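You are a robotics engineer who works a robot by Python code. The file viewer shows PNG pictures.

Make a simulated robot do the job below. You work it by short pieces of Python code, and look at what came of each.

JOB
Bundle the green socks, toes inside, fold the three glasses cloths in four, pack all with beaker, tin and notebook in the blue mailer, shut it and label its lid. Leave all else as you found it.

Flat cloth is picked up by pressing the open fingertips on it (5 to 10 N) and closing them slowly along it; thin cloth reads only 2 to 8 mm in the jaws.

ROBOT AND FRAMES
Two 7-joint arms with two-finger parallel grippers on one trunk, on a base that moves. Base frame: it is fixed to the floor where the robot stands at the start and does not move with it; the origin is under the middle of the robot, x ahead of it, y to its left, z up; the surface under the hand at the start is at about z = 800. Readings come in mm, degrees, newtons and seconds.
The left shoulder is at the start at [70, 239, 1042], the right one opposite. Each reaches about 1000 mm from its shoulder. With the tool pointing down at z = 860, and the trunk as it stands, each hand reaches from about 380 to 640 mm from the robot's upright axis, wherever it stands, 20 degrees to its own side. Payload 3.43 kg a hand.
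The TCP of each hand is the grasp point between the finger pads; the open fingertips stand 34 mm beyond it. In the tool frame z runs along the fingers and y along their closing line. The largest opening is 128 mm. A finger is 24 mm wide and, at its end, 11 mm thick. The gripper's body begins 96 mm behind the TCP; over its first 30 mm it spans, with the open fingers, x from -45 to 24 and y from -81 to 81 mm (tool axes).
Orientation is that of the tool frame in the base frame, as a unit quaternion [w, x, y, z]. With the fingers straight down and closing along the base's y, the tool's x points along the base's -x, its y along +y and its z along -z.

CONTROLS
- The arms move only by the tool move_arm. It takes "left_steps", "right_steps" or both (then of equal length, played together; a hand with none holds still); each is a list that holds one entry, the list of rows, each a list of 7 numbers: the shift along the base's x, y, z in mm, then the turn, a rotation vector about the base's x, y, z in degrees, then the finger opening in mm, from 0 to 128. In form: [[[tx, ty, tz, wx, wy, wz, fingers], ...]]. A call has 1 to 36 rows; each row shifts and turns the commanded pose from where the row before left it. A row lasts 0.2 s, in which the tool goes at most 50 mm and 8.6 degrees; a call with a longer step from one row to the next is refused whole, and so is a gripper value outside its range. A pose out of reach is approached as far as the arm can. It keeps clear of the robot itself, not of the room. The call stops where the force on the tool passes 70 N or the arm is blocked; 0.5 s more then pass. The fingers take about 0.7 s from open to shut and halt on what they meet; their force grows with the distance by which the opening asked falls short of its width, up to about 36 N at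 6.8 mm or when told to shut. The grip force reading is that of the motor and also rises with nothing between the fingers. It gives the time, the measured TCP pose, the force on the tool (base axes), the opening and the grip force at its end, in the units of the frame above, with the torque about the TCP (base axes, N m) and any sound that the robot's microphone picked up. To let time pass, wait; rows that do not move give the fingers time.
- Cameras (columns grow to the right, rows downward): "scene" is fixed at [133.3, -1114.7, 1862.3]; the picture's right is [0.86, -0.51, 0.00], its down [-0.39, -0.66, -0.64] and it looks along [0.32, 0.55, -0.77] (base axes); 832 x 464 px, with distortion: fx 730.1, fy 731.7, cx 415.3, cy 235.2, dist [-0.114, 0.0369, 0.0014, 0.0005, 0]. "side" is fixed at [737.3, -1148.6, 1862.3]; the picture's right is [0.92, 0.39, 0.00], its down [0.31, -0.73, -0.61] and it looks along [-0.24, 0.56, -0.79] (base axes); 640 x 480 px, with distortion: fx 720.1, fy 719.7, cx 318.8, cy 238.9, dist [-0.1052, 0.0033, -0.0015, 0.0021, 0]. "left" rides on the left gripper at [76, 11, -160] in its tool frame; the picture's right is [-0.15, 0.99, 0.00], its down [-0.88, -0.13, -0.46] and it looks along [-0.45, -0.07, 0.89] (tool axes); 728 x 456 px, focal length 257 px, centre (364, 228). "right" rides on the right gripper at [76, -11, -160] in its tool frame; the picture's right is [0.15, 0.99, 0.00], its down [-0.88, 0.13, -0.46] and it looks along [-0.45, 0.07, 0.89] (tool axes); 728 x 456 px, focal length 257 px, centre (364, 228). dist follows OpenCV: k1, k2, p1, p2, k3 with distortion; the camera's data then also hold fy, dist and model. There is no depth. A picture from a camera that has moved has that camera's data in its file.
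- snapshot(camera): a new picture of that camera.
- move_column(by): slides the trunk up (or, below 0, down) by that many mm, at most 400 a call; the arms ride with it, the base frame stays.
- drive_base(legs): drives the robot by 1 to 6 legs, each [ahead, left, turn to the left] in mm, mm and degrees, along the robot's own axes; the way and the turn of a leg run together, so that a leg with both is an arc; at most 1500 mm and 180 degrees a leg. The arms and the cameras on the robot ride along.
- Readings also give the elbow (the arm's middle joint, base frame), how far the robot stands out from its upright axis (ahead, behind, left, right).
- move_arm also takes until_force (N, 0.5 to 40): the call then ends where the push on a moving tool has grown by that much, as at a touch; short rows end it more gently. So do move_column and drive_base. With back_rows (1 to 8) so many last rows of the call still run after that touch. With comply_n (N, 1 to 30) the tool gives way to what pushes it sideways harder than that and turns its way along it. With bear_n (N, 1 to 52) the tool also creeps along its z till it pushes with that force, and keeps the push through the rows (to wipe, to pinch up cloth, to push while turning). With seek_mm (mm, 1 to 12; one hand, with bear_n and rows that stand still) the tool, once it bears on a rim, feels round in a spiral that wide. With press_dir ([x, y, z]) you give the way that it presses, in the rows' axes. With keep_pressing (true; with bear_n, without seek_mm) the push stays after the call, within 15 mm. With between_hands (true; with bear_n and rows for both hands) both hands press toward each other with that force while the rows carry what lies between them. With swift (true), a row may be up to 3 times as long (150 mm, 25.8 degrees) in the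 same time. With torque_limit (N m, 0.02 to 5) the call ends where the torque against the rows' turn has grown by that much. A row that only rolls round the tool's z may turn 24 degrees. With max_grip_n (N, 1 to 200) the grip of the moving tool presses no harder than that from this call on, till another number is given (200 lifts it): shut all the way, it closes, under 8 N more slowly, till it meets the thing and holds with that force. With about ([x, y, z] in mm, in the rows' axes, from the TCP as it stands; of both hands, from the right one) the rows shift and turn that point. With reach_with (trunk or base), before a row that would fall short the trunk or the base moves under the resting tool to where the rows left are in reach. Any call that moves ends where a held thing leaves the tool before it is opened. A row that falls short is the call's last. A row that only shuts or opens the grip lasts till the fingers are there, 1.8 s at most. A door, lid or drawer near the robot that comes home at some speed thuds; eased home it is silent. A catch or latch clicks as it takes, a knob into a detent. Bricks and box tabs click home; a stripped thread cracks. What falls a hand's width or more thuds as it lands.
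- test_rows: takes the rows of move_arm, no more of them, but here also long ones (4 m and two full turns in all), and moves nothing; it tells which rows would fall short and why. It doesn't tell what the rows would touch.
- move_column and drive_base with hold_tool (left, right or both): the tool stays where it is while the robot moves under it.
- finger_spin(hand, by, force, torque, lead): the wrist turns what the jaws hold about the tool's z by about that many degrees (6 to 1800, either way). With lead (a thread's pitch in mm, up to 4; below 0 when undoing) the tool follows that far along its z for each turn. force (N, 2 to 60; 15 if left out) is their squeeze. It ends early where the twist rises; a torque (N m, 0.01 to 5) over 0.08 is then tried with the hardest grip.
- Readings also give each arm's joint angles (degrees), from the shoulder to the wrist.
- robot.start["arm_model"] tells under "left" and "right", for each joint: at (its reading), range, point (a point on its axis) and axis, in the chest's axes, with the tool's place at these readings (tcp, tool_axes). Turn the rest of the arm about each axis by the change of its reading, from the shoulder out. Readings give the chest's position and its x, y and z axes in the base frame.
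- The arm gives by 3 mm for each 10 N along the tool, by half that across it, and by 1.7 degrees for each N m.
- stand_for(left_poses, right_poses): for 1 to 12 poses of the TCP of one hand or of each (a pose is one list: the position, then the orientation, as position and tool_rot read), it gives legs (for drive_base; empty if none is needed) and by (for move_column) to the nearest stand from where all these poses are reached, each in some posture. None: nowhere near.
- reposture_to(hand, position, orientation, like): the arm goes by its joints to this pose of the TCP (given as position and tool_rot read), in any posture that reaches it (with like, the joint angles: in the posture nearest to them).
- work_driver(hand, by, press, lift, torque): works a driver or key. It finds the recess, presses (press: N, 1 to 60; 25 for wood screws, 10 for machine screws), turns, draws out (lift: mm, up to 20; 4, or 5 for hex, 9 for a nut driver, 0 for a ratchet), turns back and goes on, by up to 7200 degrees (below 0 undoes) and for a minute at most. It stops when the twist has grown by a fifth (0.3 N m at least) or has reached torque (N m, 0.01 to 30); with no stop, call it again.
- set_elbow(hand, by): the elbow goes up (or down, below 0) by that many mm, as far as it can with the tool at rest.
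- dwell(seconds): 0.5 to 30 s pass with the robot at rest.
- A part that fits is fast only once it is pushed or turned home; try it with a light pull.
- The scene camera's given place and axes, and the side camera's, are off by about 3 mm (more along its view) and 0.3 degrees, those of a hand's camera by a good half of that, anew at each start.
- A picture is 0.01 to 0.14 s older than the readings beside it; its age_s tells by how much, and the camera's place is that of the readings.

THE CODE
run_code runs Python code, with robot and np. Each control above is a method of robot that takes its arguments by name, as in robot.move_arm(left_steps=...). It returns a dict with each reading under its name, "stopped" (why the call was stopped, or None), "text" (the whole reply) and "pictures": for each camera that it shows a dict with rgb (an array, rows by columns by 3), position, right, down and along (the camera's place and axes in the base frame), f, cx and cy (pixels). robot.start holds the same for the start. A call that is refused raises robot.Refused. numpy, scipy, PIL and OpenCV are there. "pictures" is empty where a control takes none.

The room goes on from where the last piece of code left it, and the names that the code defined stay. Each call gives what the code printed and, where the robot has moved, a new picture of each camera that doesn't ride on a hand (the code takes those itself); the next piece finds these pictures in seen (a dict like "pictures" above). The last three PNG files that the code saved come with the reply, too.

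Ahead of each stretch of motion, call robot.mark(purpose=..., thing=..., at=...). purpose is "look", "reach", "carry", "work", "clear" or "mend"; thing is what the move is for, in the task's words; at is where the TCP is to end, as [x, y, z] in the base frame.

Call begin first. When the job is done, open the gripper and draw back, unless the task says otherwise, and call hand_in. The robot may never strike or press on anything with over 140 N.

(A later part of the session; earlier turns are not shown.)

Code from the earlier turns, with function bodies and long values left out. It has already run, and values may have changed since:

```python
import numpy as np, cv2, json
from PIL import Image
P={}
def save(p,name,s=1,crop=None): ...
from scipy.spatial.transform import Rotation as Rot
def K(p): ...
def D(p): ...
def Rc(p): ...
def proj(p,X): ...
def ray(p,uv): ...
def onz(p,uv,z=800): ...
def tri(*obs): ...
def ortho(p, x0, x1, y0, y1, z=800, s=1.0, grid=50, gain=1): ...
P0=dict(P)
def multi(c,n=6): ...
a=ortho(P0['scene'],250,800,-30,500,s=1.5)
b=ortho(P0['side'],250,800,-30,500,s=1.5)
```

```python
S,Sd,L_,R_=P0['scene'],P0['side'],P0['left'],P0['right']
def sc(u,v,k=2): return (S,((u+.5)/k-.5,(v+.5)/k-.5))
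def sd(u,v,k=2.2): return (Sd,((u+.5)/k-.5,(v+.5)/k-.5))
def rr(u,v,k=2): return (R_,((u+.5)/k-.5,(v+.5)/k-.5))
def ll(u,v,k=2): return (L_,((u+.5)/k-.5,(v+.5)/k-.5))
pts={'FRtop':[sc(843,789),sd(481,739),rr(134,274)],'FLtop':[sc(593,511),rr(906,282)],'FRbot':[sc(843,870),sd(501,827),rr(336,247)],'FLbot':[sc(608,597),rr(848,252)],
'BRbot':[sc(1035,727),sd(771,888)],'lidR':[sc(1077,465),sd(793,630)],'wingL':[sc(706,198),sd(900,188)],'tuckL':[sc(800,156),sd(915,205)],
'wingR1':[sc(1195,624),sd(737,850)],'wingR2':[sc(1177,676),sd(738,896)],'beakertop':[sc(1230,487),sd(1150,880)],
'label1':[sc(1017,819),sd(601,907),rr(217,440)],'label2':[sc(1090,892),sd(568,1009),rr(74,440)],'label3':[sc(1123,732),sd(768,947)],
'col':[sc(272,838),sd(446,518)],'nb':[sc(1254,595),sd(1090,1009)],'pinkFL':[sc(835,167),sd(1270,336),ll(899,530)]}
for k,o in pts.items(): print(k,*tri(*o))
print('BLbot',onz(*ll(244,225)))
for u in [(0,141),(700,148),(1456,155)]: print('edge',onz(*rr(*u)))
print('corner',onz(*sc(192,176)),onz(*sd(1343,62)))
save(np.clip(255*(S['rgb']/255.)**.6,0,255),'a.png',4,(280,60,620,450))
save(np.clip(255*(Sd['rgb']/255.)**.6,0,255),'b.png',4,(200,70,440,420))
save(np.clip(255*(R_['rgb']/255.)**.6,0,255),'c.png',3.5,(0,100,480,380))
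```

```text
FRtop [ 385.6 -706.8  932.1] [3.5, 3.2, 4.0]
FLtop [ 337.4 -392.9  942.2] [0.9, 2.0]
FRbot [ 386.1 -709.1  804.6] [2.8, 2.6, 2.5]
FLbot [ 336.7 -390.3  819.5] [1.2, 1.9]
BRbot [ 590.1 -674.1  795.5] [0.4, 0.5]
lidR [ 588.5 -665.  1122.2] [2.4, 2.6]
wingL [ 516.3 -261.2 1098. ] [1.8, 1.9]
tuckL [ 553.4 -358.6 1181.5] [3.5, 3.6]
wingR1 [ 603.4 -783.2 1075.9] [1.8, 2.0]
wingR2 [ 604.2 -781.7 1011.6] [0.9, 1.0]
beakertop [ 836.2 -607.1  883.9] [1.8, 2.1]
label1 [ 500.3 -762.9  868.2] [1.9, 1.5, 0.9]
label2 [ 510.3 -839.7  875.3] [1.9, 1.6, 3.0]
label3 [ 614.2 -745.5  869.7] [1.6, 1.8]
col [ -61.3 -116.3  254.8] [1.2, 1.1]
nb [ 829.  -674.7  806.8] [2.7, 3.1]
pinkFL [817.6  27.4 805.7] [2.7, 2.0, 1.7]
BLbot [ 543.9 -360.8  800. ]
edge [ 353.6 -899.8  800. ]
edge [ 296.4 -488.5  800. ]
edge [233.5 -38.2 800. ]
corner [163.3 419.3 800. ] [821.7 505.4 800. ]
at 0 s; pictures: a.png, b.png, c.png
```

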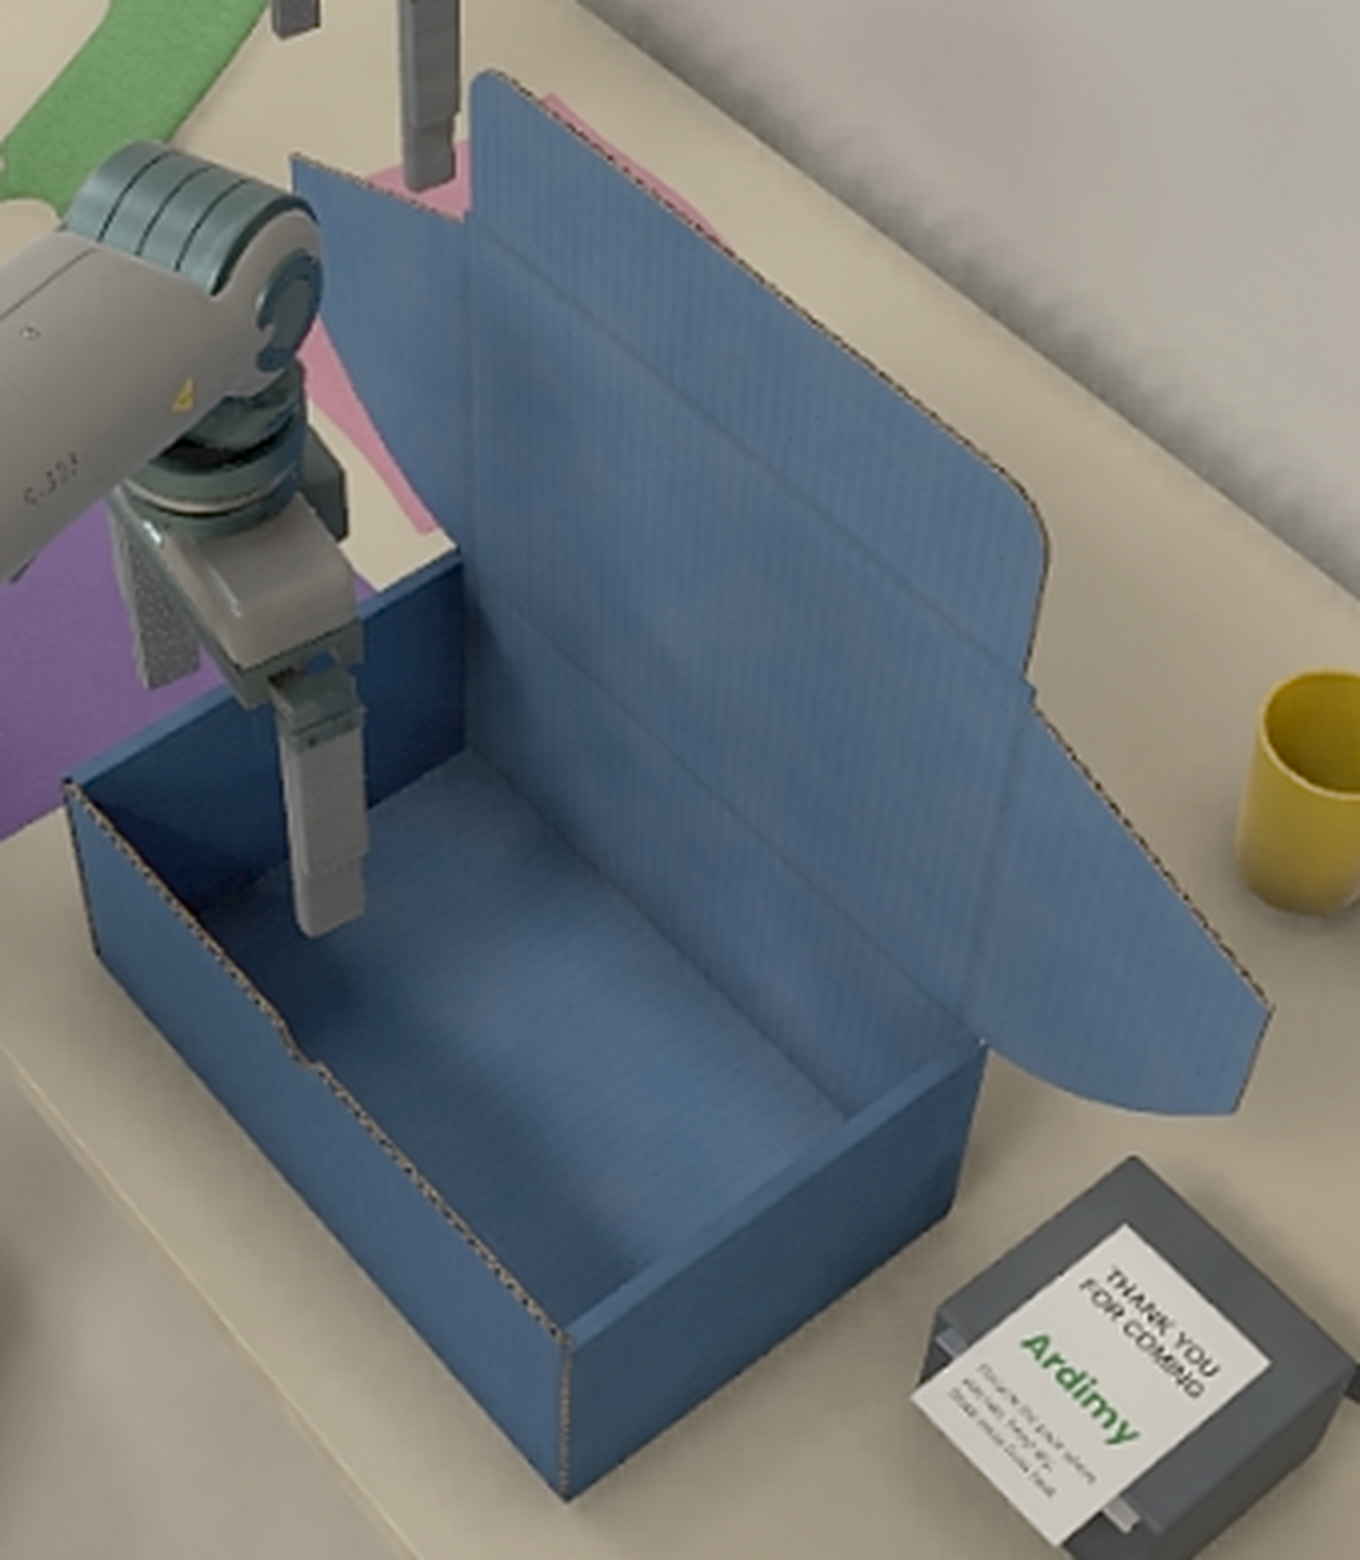

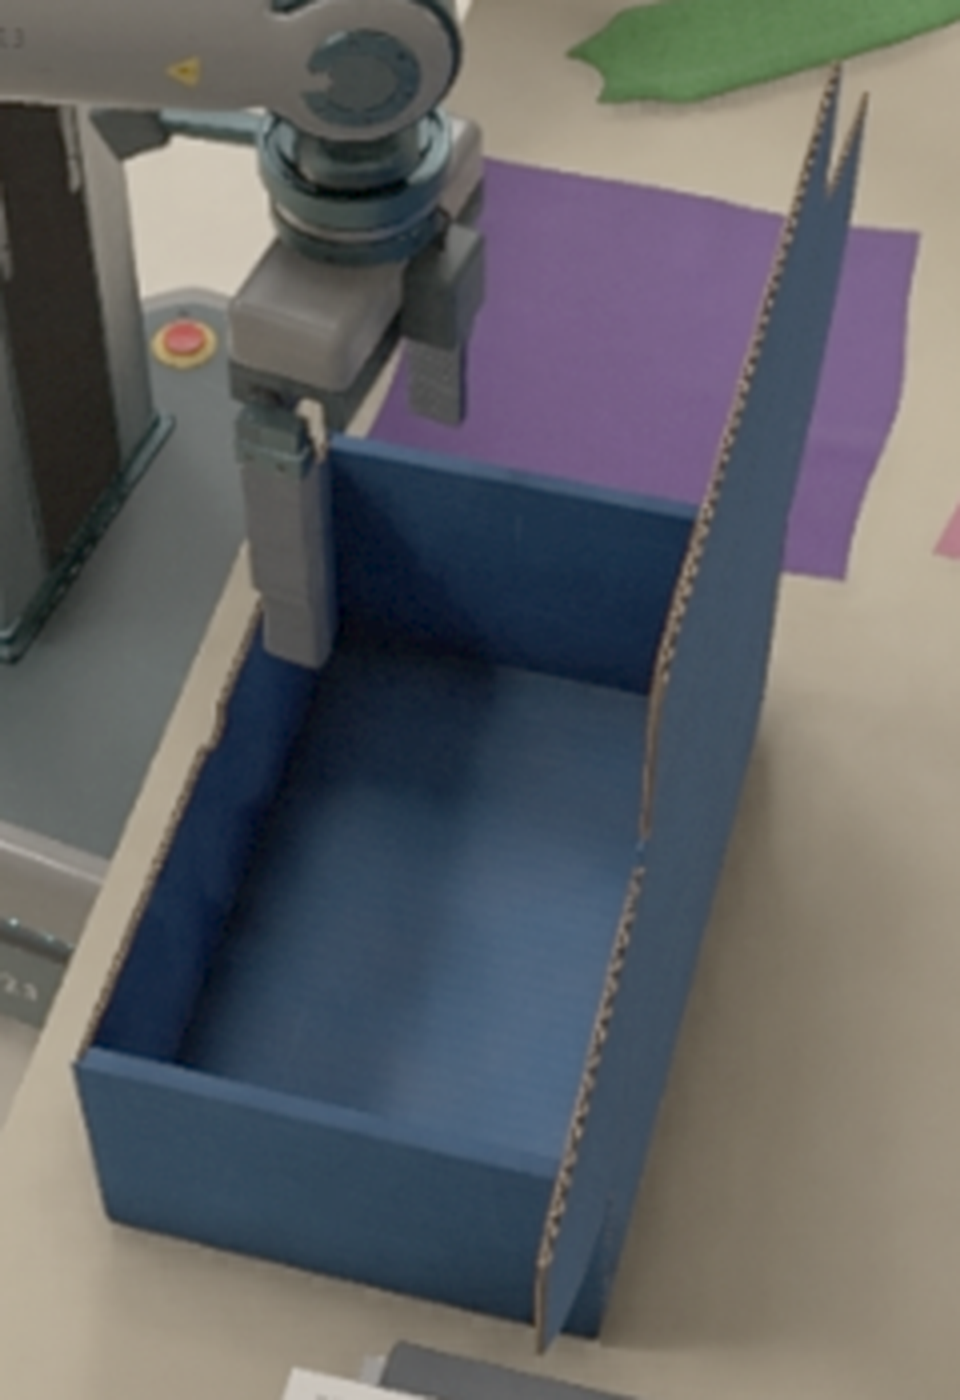

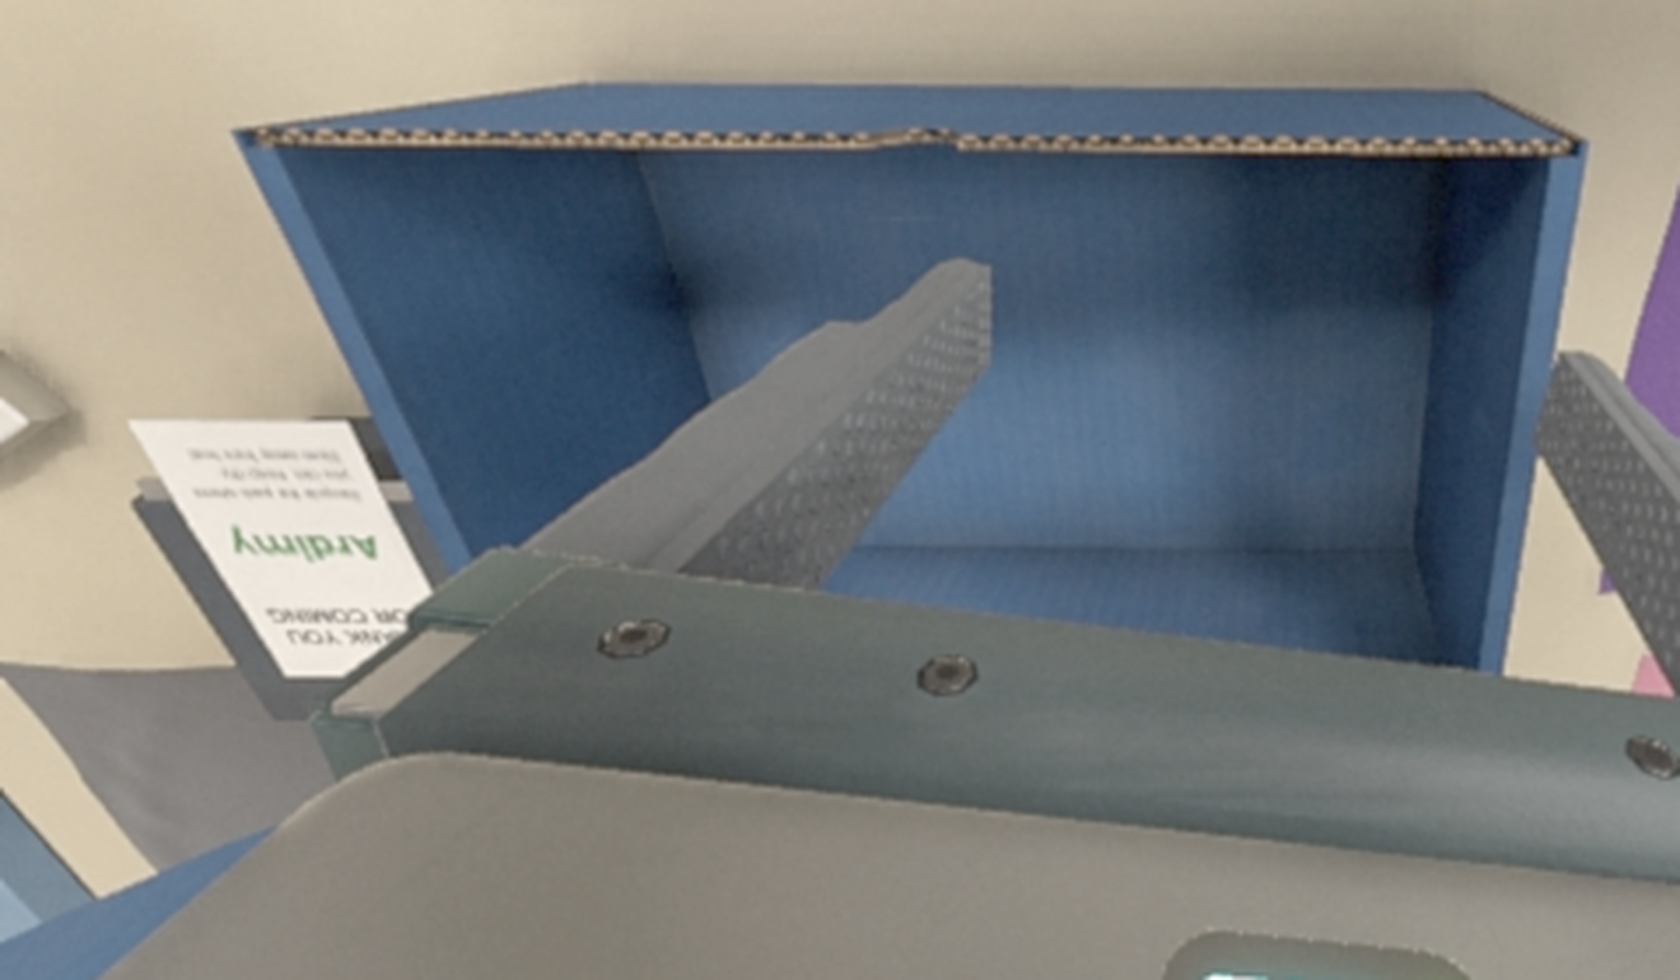

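```python
save(np.clip(255*(S['rgb']/255.)**.6,0,255),'a.png',4,(60,40,320,400))
for z in (0,700,760): print(z,onz(*sc(397,570),z=z),onz(*sc(320,410),z=z),onz(*sc(275,290),z=z))
AM=robot.start['arm_model']
def fk(h,q):
    m=AM[h];T=np.eye(4);pts=[]
    for i in range(7):
        a=np.array(m['axis'][i]);a/=np.linalg.norm(a);p=np.array(m['point'][i])
        pts.append(T[:3,:3]@p+T[:3,3])
        R=Rot.from_rotvec(a*np.radians(q[i]-m['at'][i])).as_matrix()
        M=np.eye(4);M[:3,:3]=R;M[:3,3]=p-R@p;T=T@M
    return T[:3,:3]@np.array(m['tcp'])+T[:3,3],T[:3,:3]@np.array(m['tool_axes']).T,np.array(pts)
for h in ('left','right'):
    p,R,pt=fk(h,[0,0,0,0,0,0,0]);print(h,p,pt,np.round(R,2))
```

```text
0 [223.2 397.2  -0. ] [221.8 795.8   0. ] [ 240.2 1140.6   -0. ]
700 [ 189.4 -171.1  700. ] [188.5  77.7 700. ] [200.  292.9 700. ]
760 [ 186.5 -219.8  760. ] [185.7  16.2 760. ] [196.5 220.2 760. ]
left [   70.1   239.4 -1000.9] [[  66.4  165.4    0.2]
 [  66.5  241.6    0. ]
 [  66.9  241.3 -128.5]
 [ 100.7  240.6 -428.3]
 [  68.4  240.4 -536. ]
 [  69.2  240.  -764.9]
 [  69.4  239.8 -819.9]] [[-1. -0.  0.]
 [-0.  1. -0.]
 [-0. -0. -1.]]
right [  70.3 -239.3 -999.9] [[  66.4 -161.1    0.9]
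 [  66.4 -237.3    1.1]
 [  66.9 -237.6 -127.4]
 [ 100.6 -238.2 -427.2]
 [  68.5 -238.4 -535. ]
 [  69.4 -238.8 -763.9]
 [  69.6 -238.9 -818.9]] [[-1.  0.  0.]
 [ 0.  1. -0.]
 [-0. -0. -1.]]
at 0 s; pictures: a.png
```

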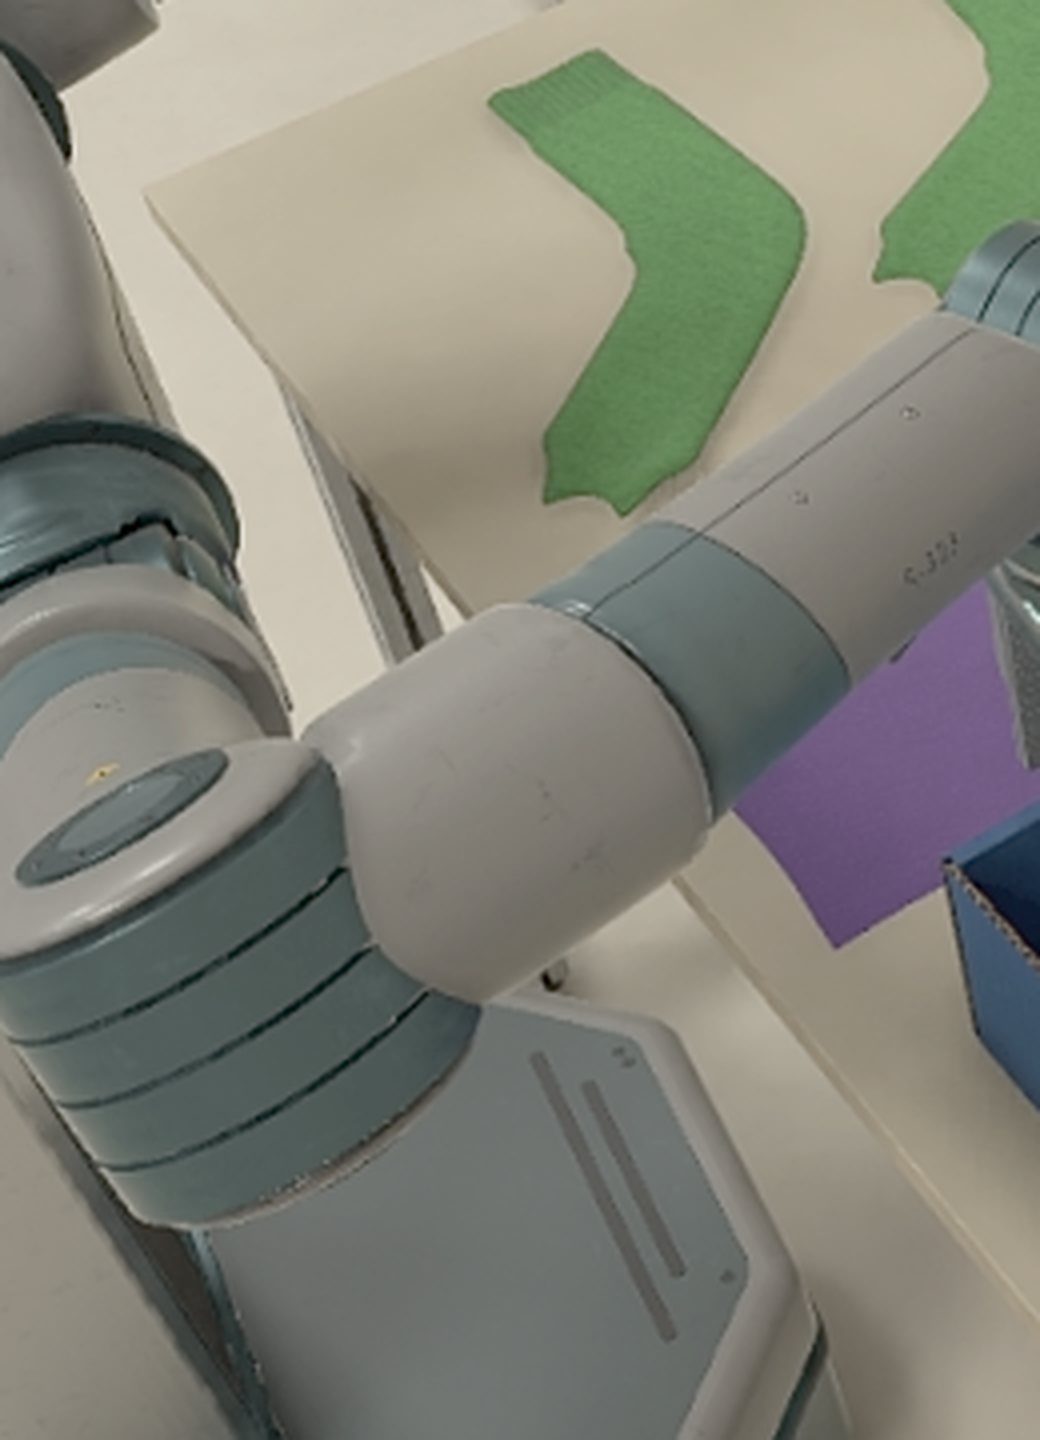

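```python
from scipy.interpolate import PchipInterpolator, CubicHermiteSpline
ST=dict(robot.start)
def upd(r):
    for k,v in r.items():
        if k not in('pictures','text'): ST[k]=v
    return r
def q2R(q): return Rot.from_quat([q[1],q[2],q[3],q[0]]).as_matrix()
def R2q(R): q=Rot.from_matrix(R).as_quat();return [float(q[3]),float(q[0]),float(q[1]),float(q[2])]
def pos(h): return np.array(ST[h+'_position'],float)
def rot(h): return q2R(ST[h+'_tool_rot'])
DOWN=np.diag([-1.,1,-1])
def rv(v): return Rot.from_rotvec(np.radians(v)).as_matrix()
def Rz(a): return rv([0,0,a])
def ori(yaw=0,tilt=0,tdir=0):
    # fingers down, turned by yaw; then the fingers lean by tilt toward the compass direction tdir
    ax=np.array([np.sin(np.radians(tdir)),-np.cos(np.radians(tdir)),0])
    return rv(ax*tilt)@Rz(yaw)@DOWN
def u2(a): return np.array([np.cos(np.radians(a)),np.sin(np.radians(a)),0])
GR={'left':128.,'right':128.}
def tip2tcp(t,R): return np.array(t,float)-34*R[:,2]
def tip(h): return pos(h)+34*rot(h)[:,2]
def plan(W,v=45,w=7.5,nmin=2,start=None):
    # W: {hand:[(p,R,g),...]}; None keeps the value before
    H={}
    for h,ws in W.items():
        s=start[h] if start else (pos(h),rot(h),GR[h])
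        l=[s]
        for x in ws:
            x=list(x)+[None]*(3-len(x))
            l.append(tuple(l[-1][i] if x[i] is None else (np.array(x[i],float) if i<2 else float(x[i])) for i in range(3)))
        H[h]=l
    m=len(next(iter(H.values())))
    T=[0]
    for i in range(1,m):
        d=.3
        for l in H.values():
            d=max(d,np.linalg.norm(l[i][0]-l[i-1][0])/v,np.degrees(Rot.from_matrix(l[i][1]@l[i-1][1].T).magnitude())/w)
        T.append(T[-1]+d)
    T=np.array(T)
    def interp(Y):
        Y=np.array(Y,float)
        if m==2: d=np.stack([(Y[1]-Y[0])/T[1]]*2)
        else:
            d=PchipInterpolator(T,Y).derivative()(T);d[0]=(Y[1]-Y[0])/T[1];d[-1]=(Y[-1]-Y[-2])/(T[-1]-T[-2])
        return CubicHermiteSpline(T,Y,d)
    N=max(nmin,int(np.ceil(T[-1]))+1)
    while True:
        vel=np.minimum(1,np.minimum(np.arange(N)+.9,np.arange(N)[::-1]+.7)/2.);t=np.r_[0,np.cumsum(vel)]/vel.sum()*T[-1]
        out={};ok=True;poses={}
        for h,l in H.items():
            p=interp([x[0] for x in l])(t);g=np.interp(t,T,[x[2] for x in l])
            Rs=[]
            for tt in t:
                i=min(np.searchsorted(T,tt,'right')-1,m-2);f=(tt-T[i])/(T[i+1]-T[i])
                Rs.append(Rot.from_rotvec(f*Rot.from_matrix(l[i+1][1]@l[i][1].T).as_rotvec()).as_matrix()@l[i][1])
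            rows=[[*(p[k+1]-p[k]),*np.degrees(Rot.from_matrix(Rs[k+1]@Rs[k].T).as_rotvec()),float(np.clip(g[k+1],0,128))] for k in range(N)]
            a=np.array(rows)
            if np.linalg.norm(a[:,:3],axis=1).max()>min(49.5,v*1.15) or np.linalg.norm(a[:,3:6],axis=1).max()>8.5: ok=False
            out[h]=[[float(x) for x in r] for r in rows];poses[h]=(p,Rs)
        if ok: plan.poses=poses;return out
        N+=1
def show(r=None,hs=('left','right')):
    if r is not None: print('t',r.get('clock'),'stopped:',r.get('stopped'))
    for h in hs:
        R=rot(h);print(h,pos(h),'z',np.round(R[:,2],2).tolist(),'y',np.round(R[:,1],2).tolist(),'F',ST[h+'_wrist_force'],'w',ST[h+'_gripper_width'],'gf',ST[h+'_grasp_force'],'elb',ST[h+'_elbow'],'q',ST[h+'_joint angles'])
    if r is not None:
        for ln in r['text'].split('\n'):
            if not any(ln.startswith(k) for k in('clock','left_position','left_tool','left_wrist_force:','left_wrist_t','left_gr','left_joint','left_elbow','right_position','right_tool','right_wrist_force:','right_wrist_t','right_gr','right_joint','right_elbow','trunk travel','robot x','stands out','chest')): print('  |',ln)
def run(rows,quiet=False,**kw):
    n=len(next(iter(rows.values())))
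    for i in range(0,n,36):
        r=upd(robot.move_arm(**{h+'_steps':[x[i:i+36]] for h,x in rows.items()},**kw))
        for h,x in rows.items(): GR[h]=x[i:i+36][-1][6]
        if r['stopped']: break
    if not quiet: show(r,rows.keys())
    return r
def go(W,v=45,w=7.5,nmin=2,**kw): return run(plan(W,v,w,nmin),**kw)
def test(W,start=None):
    rows={}
    for h,ws in W.items():
        p,R=pos(h),rot(h);rr_=[]
        for x in ws:
            p2=np.array(x[0],float);R2=x[1]
            rr_.append([float(a) for a in [*(p2-p),*np.degrees(Rot.from_matrix(R2@R.T).as_rotvec()),60]]);p,R=p2,R2
        rows[h+'_steps']=[rr_]
    r=robot.test_rows(**rows);print(r['text']);return r
def snap(c,n=3): return multi(c,n)
r=test({'left':[([686,412,900],ori(2)),([686,412,834],ori(2)),([686,412,960],ori(2)),([416,366,840],ori(11.5))],
 'right':[([400,-100,990],ori(-20)),([545,118,900],ori(-50)),([545,118,834],ori(-50)),([325,55,840],ori(-40))]})
print(r.keys())
```

```text
right hand would fall short: row 1, 2, 3, 4 (row 1: joint 2 at its end (1 is at the shoulder); short by 10.0 mm and 0.0 degrees; another posture of the arm reaches the last pose; with reach_with the robot looks for a place from which the rows are in reach)
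dict_keys(['stopped', 'text', 'right hand would fall short', 'pictures'])
at 0 s; pictures: scene, side
```

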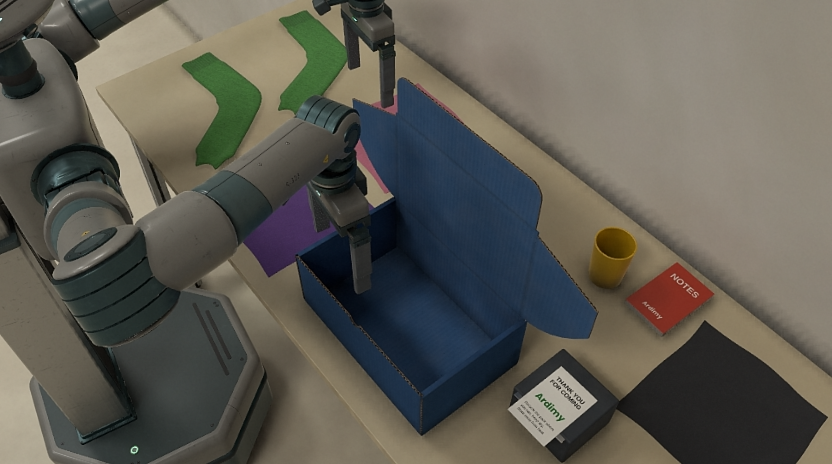

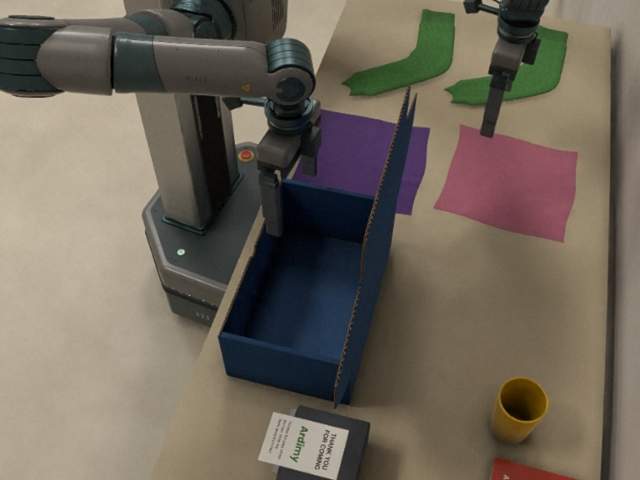

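```python
from scipy.optimize import least_squares
def chest(): return np.array(ST['chest position'],float),np.array(ST['chest axes'],float).T
def fkw(h,q,ch=None):
    c,A=ch or chest();p,R,pts=fk(h,q);return c+A@p,A@R,pts@A.T+c
def qn(h): return np.array(ST[h+'_joint angles'],float)
def ik(h,p,R,q0,ch=None,reg=.02):
    lo,hi=np.array(AM[h]['range']).T;q0=np.clip(q0,lo+2.1,hi-2.1)
    def f(q):
        a,B,_=fkw(h,q,ch);return np.r_[a-p,300*Rot.from_matrix(B@R.T).as_rotvec(),reg*(q-q0)]
    s=least_squares(f,q0,bounds=(lo+2,hi-2));return s.x,np.linalg.norm(s.fun[:6])
for h in('left','right'): print(fkw(h,qn(h))[0],pos(h))
# variants in the present branch
for tgt in [([400,-100,990],ori(0)),([420,-150,990],ori(0)),([545,118,834],ori(-50)),([545,118,834],ori(40)),([325,55,840],ori(-40))]:
    for q0 in (qn('right'),[110,30,-85,90,100,-95,30]):
        q,e=ik('right',np.array(tgt[0]),tgt[1],np.array(q0,float));print(tgt[0],q,round(e,1),fkw('right',q)[2][3])
q1,e=ik('right',np.array([420,-100,990]),ori(-20),np.array([115,45,-85,100,100,-95,60.]))
print(q1,e)
for f in np.linspace(0,1,11):
    a,B,pt=fkw('right',qn('right')*(1-f)+q1*f);print(round(f,1),a,np.round(B[:,2],2).tolist(),pt[3],pt[5])
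```

```text
[640.6 -81.4 978.9] [644.3 -83.  976.5]
[ 390.4 -453.9  999.8] [ 394.1 -456.   997.1]
[400, -100, 990] [-60.8 145.   89.9 129.2 118.9 -86.   93.7] 15.9 [ 392.9 -458.3 1222.3]
[400, -100, 990] [120.7  31.9 -91.9 128.  119.5 -85.6  94.5] 0.0 [ 398.2 -438.1 1235.6]
[420, -150, 990] [-40.4 145.   62.6 127.5 125.3 -72.   76.8] 0.0 [ 319.9 -461.4 1312.2]
[420, -150, 990] [119.   39.3 -91.6 127.5 118.  -89.8  87.8] 0.0 [ 378.6 -485.4 1212.1]
[545, 118, 834] [-64.  145.   67.5 123.4 101.7 -51.1 133.4] 219.6 [ 406.6 -460.4 1192.2]
[545, 118, 834] [ 98.7   1.  -97.   88.9  98.9 -83.4 136.9] 0.0 [ 494.6 -214.8 1103.4]
[545, 118, 834] [-64.  145.   67.5 123.4 101.7 -51.1  43.4] 219.6 [ 406.6 -460.4 1192.2]
[545, 118, 834] [ 95.6   1.3 -92.9  88.9  95.6 -87.4  47.4] 0.0 [ 497.2 -216.6 1082.1]
[325, 55, 840] [-64.  145.   73.7 142.  103.2 -56.5 141.9] 159.7 [ 405.7 -459.4 1195.5]
[325, 55, 840] [103.4   3.7 -94.8 130.1  97.9 -78.5 165. ] 0.0 [ 488.6 -234.3 1139. ]
[119.1  31.9 -91.7 125.  118.1 -87.3 112. ] 0.00727325010365293
0.0 [ 390.4 -453.9  999.8] [0.0, -0.0, -1.0] [  87.4 -598.  1278.2] [ 390.2 -453.5 1235.8]
0.1 [ 378.7 -463.6  978. ] [0.05, 0.15, -0.99] [  56.8 -632.8 1214.5] [ 367.7 -499.6 1211. ]
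0.2 [ 380.2 -451.1  952.9] [0.08, 0.3, -0.95] [  53.1 -656.  1145.8] [ 362.3 -522.5 1177.2]
0.3 [ 392.7 -418.9  933. ] [0.08, 0.43, -0.9] [  76.1 -667.1 1082.5] [ 374.7 -521.1 1145. ]
0.4 [ 410.8 -371.6  923.7] [0.04, 0.53, -0.85] [ 121.8 -665.9 1034. ] [ 400.3 -496.3 1123.8]
0.5 [ 427.6 -315.   926.2] [-0.01, 0.58, -0.82] [ 183.1 -652.5 1007.5] [ 430.7 -450.9 1119.1]
0.6 [ 437.8 -255.4  937.6] [-0.08, 0.57, -0.82] [ 250.9 -627.6 1007.2] [ 456.5 -389.4 1131. ]
0.7 [ 439.4 -199.3  953.2] [-0.13, 0.5, -0.86] [ 315.  -592.3 1033.5] [ 469.8 -317.4 1155.3]
0.8 [ 433.9 -152.2  968.1] [-0.14, 0.38, -0.92] [ 366.3 -547.8 1083.4] [ 466.9 -241.1 1184.2]
0.9 [ 425.7 -118.3  979.9] [-0.1, 0.21, -0.97] [ 397.3 -495.8 1150.5] [ 448.6 -166.8 1209.8]
1.0 [ 420. -100.  990.] [-0.0, 0.0, -1.0] [ 403.4 -437.8 1226.7] [ 420. -100. 1226.]
at 0 s; pictures: none, as the robot has not moved
```

```python
# box frame: origin = middle of the hinge foot on the table, bx away from the robot, by to the left
BYAW=8.2; bx=u2(BYAW); by=u2(BYAW+90); bz=np.array([0,0,1.])
BO=np.array([567.,-518.,800.])
def B(a,b,z): return BO+a*bx+b*by+z*bz
def toB(p): d=np.array(p)-BO;return np.stack([d@bx,d@by,d@bz],-1)
def boxcloud():
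    pts=[]
    for b in np.arange(-160,161,10):
        for z in np.arange(120,392,10): pts.append(B(0,b,z))
        pts.append(B(-208,b,128))
        for z in (30,60,90): pts+= [B(-208,b,z),B(0,b,z)]
    for s in(-1,1):
        for a in np.arange(-208,1,10):
            for z in (30,60,90,128): pts.append(B(a,s*161,z))
        for w in np.arange(0,111,10):
            for z in np.arange(130+75*(w/110)**1.7,326-.4*w,8): pts.append(B(0,s*(155+w),z))
    return np.array(pts)
CL=boxcloud()
def segd(P,a,b):
    d=b-a;t=np.clip((P-a)@d/(d@d),0,1);return np.linalg.norm(P-a-t[:,None]*d,axis=1).min()
def boxd(P,lo,hi): return np.linalg.norm(np.maximum(0,np.maximum(lo-P,P-hi)),axis=1).min()
def toolclear(p,R,g=60,C=None):
    C=CL if C is None else C
    Q=(C-p)@R
    return dict(fing=min(boxd(Q,np.array([-12,g/2,-96]),np.array([12,g/2+16,34])),boxd(Q,np.array([-12,-g/2-16,-96]),np.array([12,-g/2,34]))),body=boxd(Q,np.array([-48,-81,-170]),np.array([28,81,-96])),cam=boxd(Q,np.array([20,-35,-200]),np.array([100,35,-145])),wrist=segd(Q,np.array([0,0,-170.]),np.array([0,0,-240.]))-50)
def clear(h,q,ch=None,g=60,C=None):
    C=CL if C is None else C
    p,R,pt=fkw(h,q,ch)
    d=dict(upper=segd(C,pt[1],pt[3])-65,fore=min(segd(C,pt[3],pt[4])-65,segd(C,pt[4],pt[5])-50));d.update(toolclear(p,R,g,C))
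    k=min(d,key=d.get);return k,round(float(d[k]))
def chat(x=None,y=None,hd=None,z=None):
    c,A=chest();c=c.copy()
    if x is not None: c[0]=x;c[1]=y;A=Rz(hd)
    if z is not None: c[2]=z
    return c,A
def swivel(h,q,ch=None):
    _,_,pt=fkw(h,q,ch);a=pt[5]-pt[1];a/=np.linalg.norm(a);e=pt[3]-pt[1];e-=a*(e@a)
    up=bz-a*a[2];up/=np.linalg.norm(up);out=np.cross(up,a)*(1 if h=='left' else -1)
    return np.degrees(np.arctan2(e@up,e@out))
def iks(h,p,R,sw,ch=None,q0=None):
    lo,hi=np.array(AM[h]['range']).T;q0=np.array([110,20,-85,90,100,-90,40.]) if q0 is None else q0
    def f(q):
        a,Bm,_=fkw(h,q,ch);return np.r_[a-p,300*Rot.from_matrix(Bm@R.T).as_rotvec(),.3*(swivel(h,q,ch)-sw)]
    s=least_squares(f,q0,bounds=(lo+2,hi-2));return s.x,round(float(np.linalg.norm(s.fun[:6])),1)
print(swivel('left',qn('left')),swivel('right',qn('right')))
for z in(1042,1150,1250):
    ch=chat(z=z)
    for p,R in [([545,118,834],ori(-50)),([325,55,840],ori(-40)),([600,-200,834],ori(0))]:
        for sw in(0,25,50):
            q,e=iks('right',np.array(p),R,sw,ch);print(z,p,sw,q,e,clear('right',q,ch))
im=np.array(S['rgb']).copy()
for u in proj(S,CL): cv2.circle(im,(int(u[0]),int(u[1])),0,(255,255,0),1)
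save(im,'a.png',2)
```

```text
6.815114984750629 21.715748946969207
1042 [545, 118, 834] 0 [ 92.1   1.4 -88.4  88.9  92.1 -91.7 137.7] 0.0 ('upper', -16)
1042 [545, 118, 834] 25 [ 107.3   -0.9 -108.2   89.   108.5  -72.7  134.2] 0.0 ('upper', 45)
1042 [545, 118, 834] 50 [ 121.    -8.1 -126.9   89.   129.1  -55.8  123.9] 0.0 ('fore', 147)
1042 [325, 55, 840] 0 [ 93.    3.8 -86.3 130.1  94.8 -91.1 166.5] 0.0 ('upper', -28)
1042 [325, 55, 840] 25 [ 112.8    2.2 -102.6  130.1  101.1  -66.9  163.1] 0.0 ('upper', 76)
1042 [325, 55, 840] 50 [ 131.4   -4.7 -117.5  130.1  111.4  -43.5  154.8] 0.0 ('upper', 200)
1042 [600, -200, 834] 0 [ 92.8  39.5 -89.7 103.   92.6 -91.5  63.5] 0.0 ('fore', -47)
1042 [600, -200, 834] 25 [ 113.7   34.9 -120.7  103.   106.1  -70.4   60. ] 0.0 ('fore', -37)
1042 [600, -200, 834] 50 [ 127.6   23.6 -145.   103.   123.3  -51.6   50.2] 0.0 ('fore', -1)
1150 [545, 118, 834] 0 [ 83.9   1.1 -94.6  87.8  84.1 -85.1 137.2] 0.0 ('upper', -7)
1150 [545, 118, 834] 25 [  98.7   -2.7 -114.3   87.8  100.5  -66.   136.4] 0.0 ('upper', 81)
1150 [545, 118, 834] 50 [ 111.5  -11.2 -132.6   87.8  121.2  -48.1  128.3] 0.0 ('fore', 179)
1150 [325, 55, 840] 0 [ 83.4   3.9 -98.2 129.1  79.5 -87.5 165.9] 0.0 ('upper', -22)
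1150 [325, 55, 840] 25 [ 102.4   -1.7 -113.9  129.1   84.5  -63.4  169.4] 0.0 ('upper', 103)
1150 [325, 55, 840] 50 [ 119.7  -11.8 -127.4  128.8   90.2  -38.9  170. ] 1.9 ('fore', 225)
1150 [600, -200, 834] 0 [ 81.9  39.1 -90.8 101.9  82.7 -85.5  63.1] 0.0 ('fore', -47)
1150 [600, -200, 834] 25 [ 102.4   34.3 -121.5  101.9   95.8  -64.2   63.4] 0.0 ('fore', -28)
1150 [600, -200, 834] 50 [ 115.7   23.3 -145.   101.9  111.4  -44.9   57.7] 0.0 ('fore', -8)
1250 [545, 118, 834] 0 [  76.3   -0.1 -100.1   82.5   77.5  -78.5  135. ] 0.0 ('upper', 29)
1250 [545, 118, 834] 25 [  90.    -5.1 -119.9   82.5   94.3  -60.4  136.4] 0.0 ('fore', 115)
1250 [545, 118, 834] 50 [ 101.4  -14.2 -138.4   82.5  115.2  -42.8  130.5] 0.0 ('fore', 203)
1250 [325, 55, 840] 0 [  75.     4.2 -108.   123.6   66.9  -83.   163.2] 0.0 ('upper', 7)
1250 [325, 55, 840] 25 [  88.8   -2.  -120.6  123.5   70.9  -65.6  170. ] 0.5 ('fore', 97)
1250 [325, 55, 840] 50 [  90.5   -2.9 -122.1  123.2   71.8  -63.1  170. ] 2.9 ('fore', 110)
1250 [600, -200, 834] 0 [ 72.3  37.3 -91.7  96.7  74.4 -79.5  61.1] 0.0 ('fore', -49)
1250 [600, -200, 834] 25 [  91.6   32.5 -121.7   96.7   87.5  -59.2   64.5] 0.0 ('fore', -34)
1250 [600, -200, 834] 50 [ 104.1   22.  -145.    96.7  102.2  -40.2   62.4] 0.0 ('fore', -2)
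at 0 s; pictures: a.png
```

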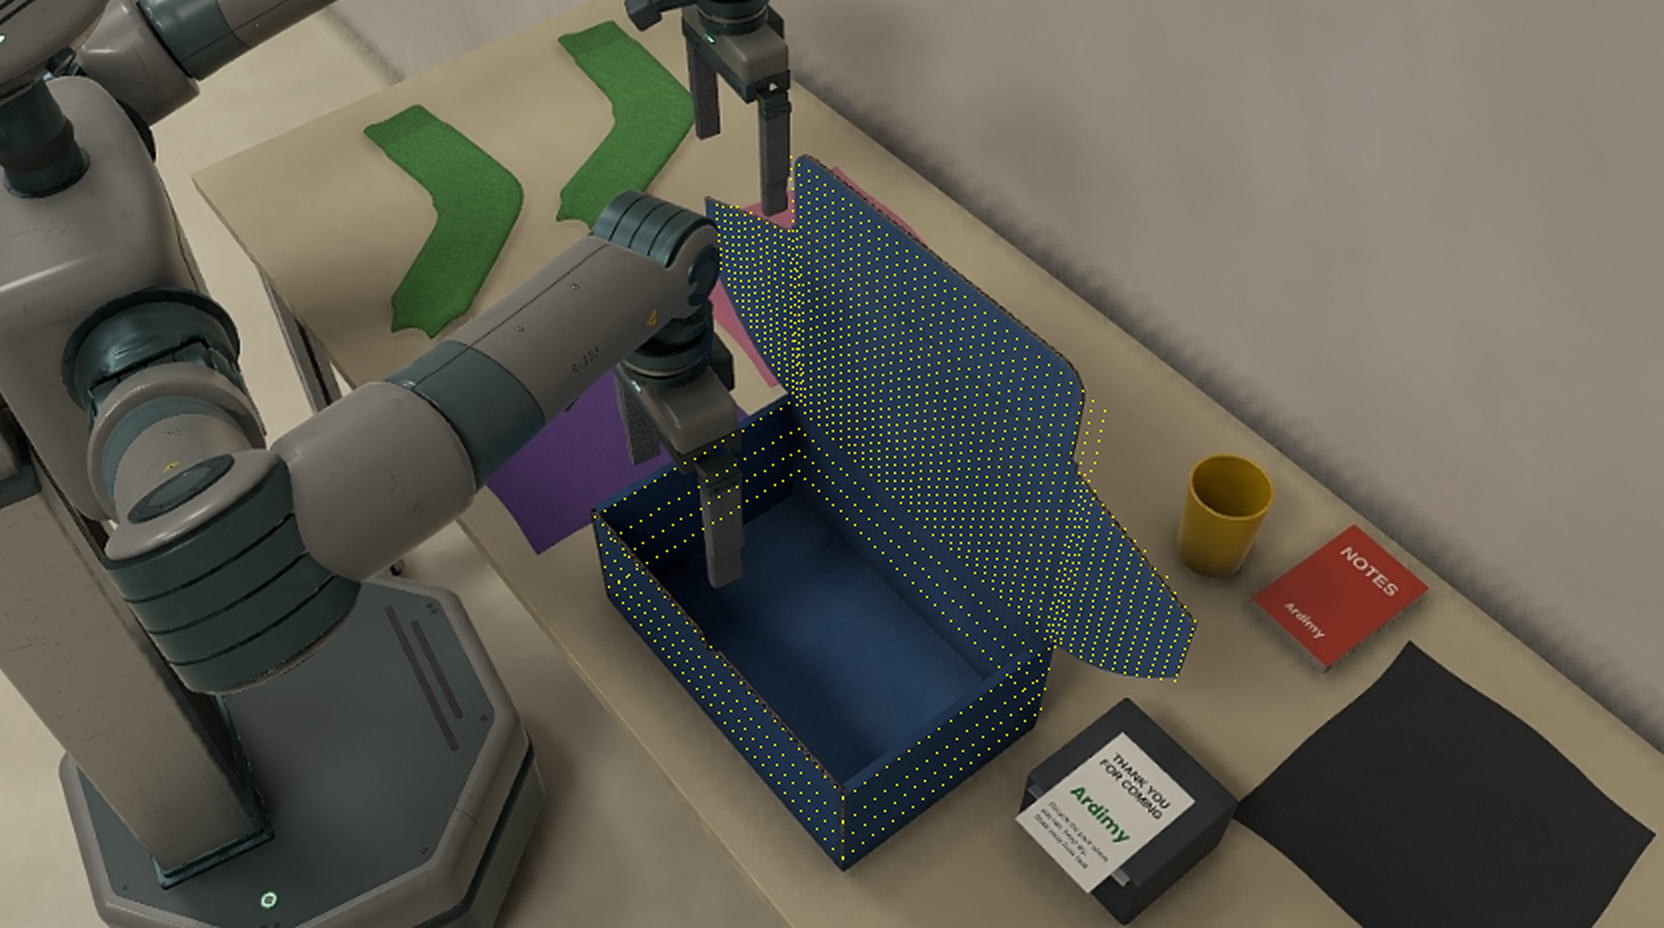

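```python
a=ortho(S,-350,400,-400,450,z=230,s=.9,gain=1.4);b=ortho(Sd,-350,400,-400,450,z=230,s=.9,gain=1.4)
save(np.hstack([a,b]),'a.png')
save(ortho(R_,-350,400,-400,450,z=230,s=.9,gain=1.4),'b.png')
print(tri(sc(485,718),(R_,(917/2,48/2))),tri(sc(268,900),sd(398,554)))
print(robot.stand_for(left_poses=[[686,412,834,*R2q(ori(2))],[416,366,840,*R2q(ori(11))],[800,0,834,*R2q(ori(0))]],right_poses=[[545,118,834,*R2q(ori(130))],[325,55,840,*R2q(ori(140))],[600,0,834,*R2q(ori(0))]])['text'])
```

```text
(array([ 201.3, -340.9,  658. ]), [2.7, 4.3]) (array([ -89.9, -191.5,  254.7]), [1.4, 1.2])
legs: [[225.0, -75.0, 0.0]]
by: 300.0
at 0 s; pictures: scene, side, a.png, b.png
```

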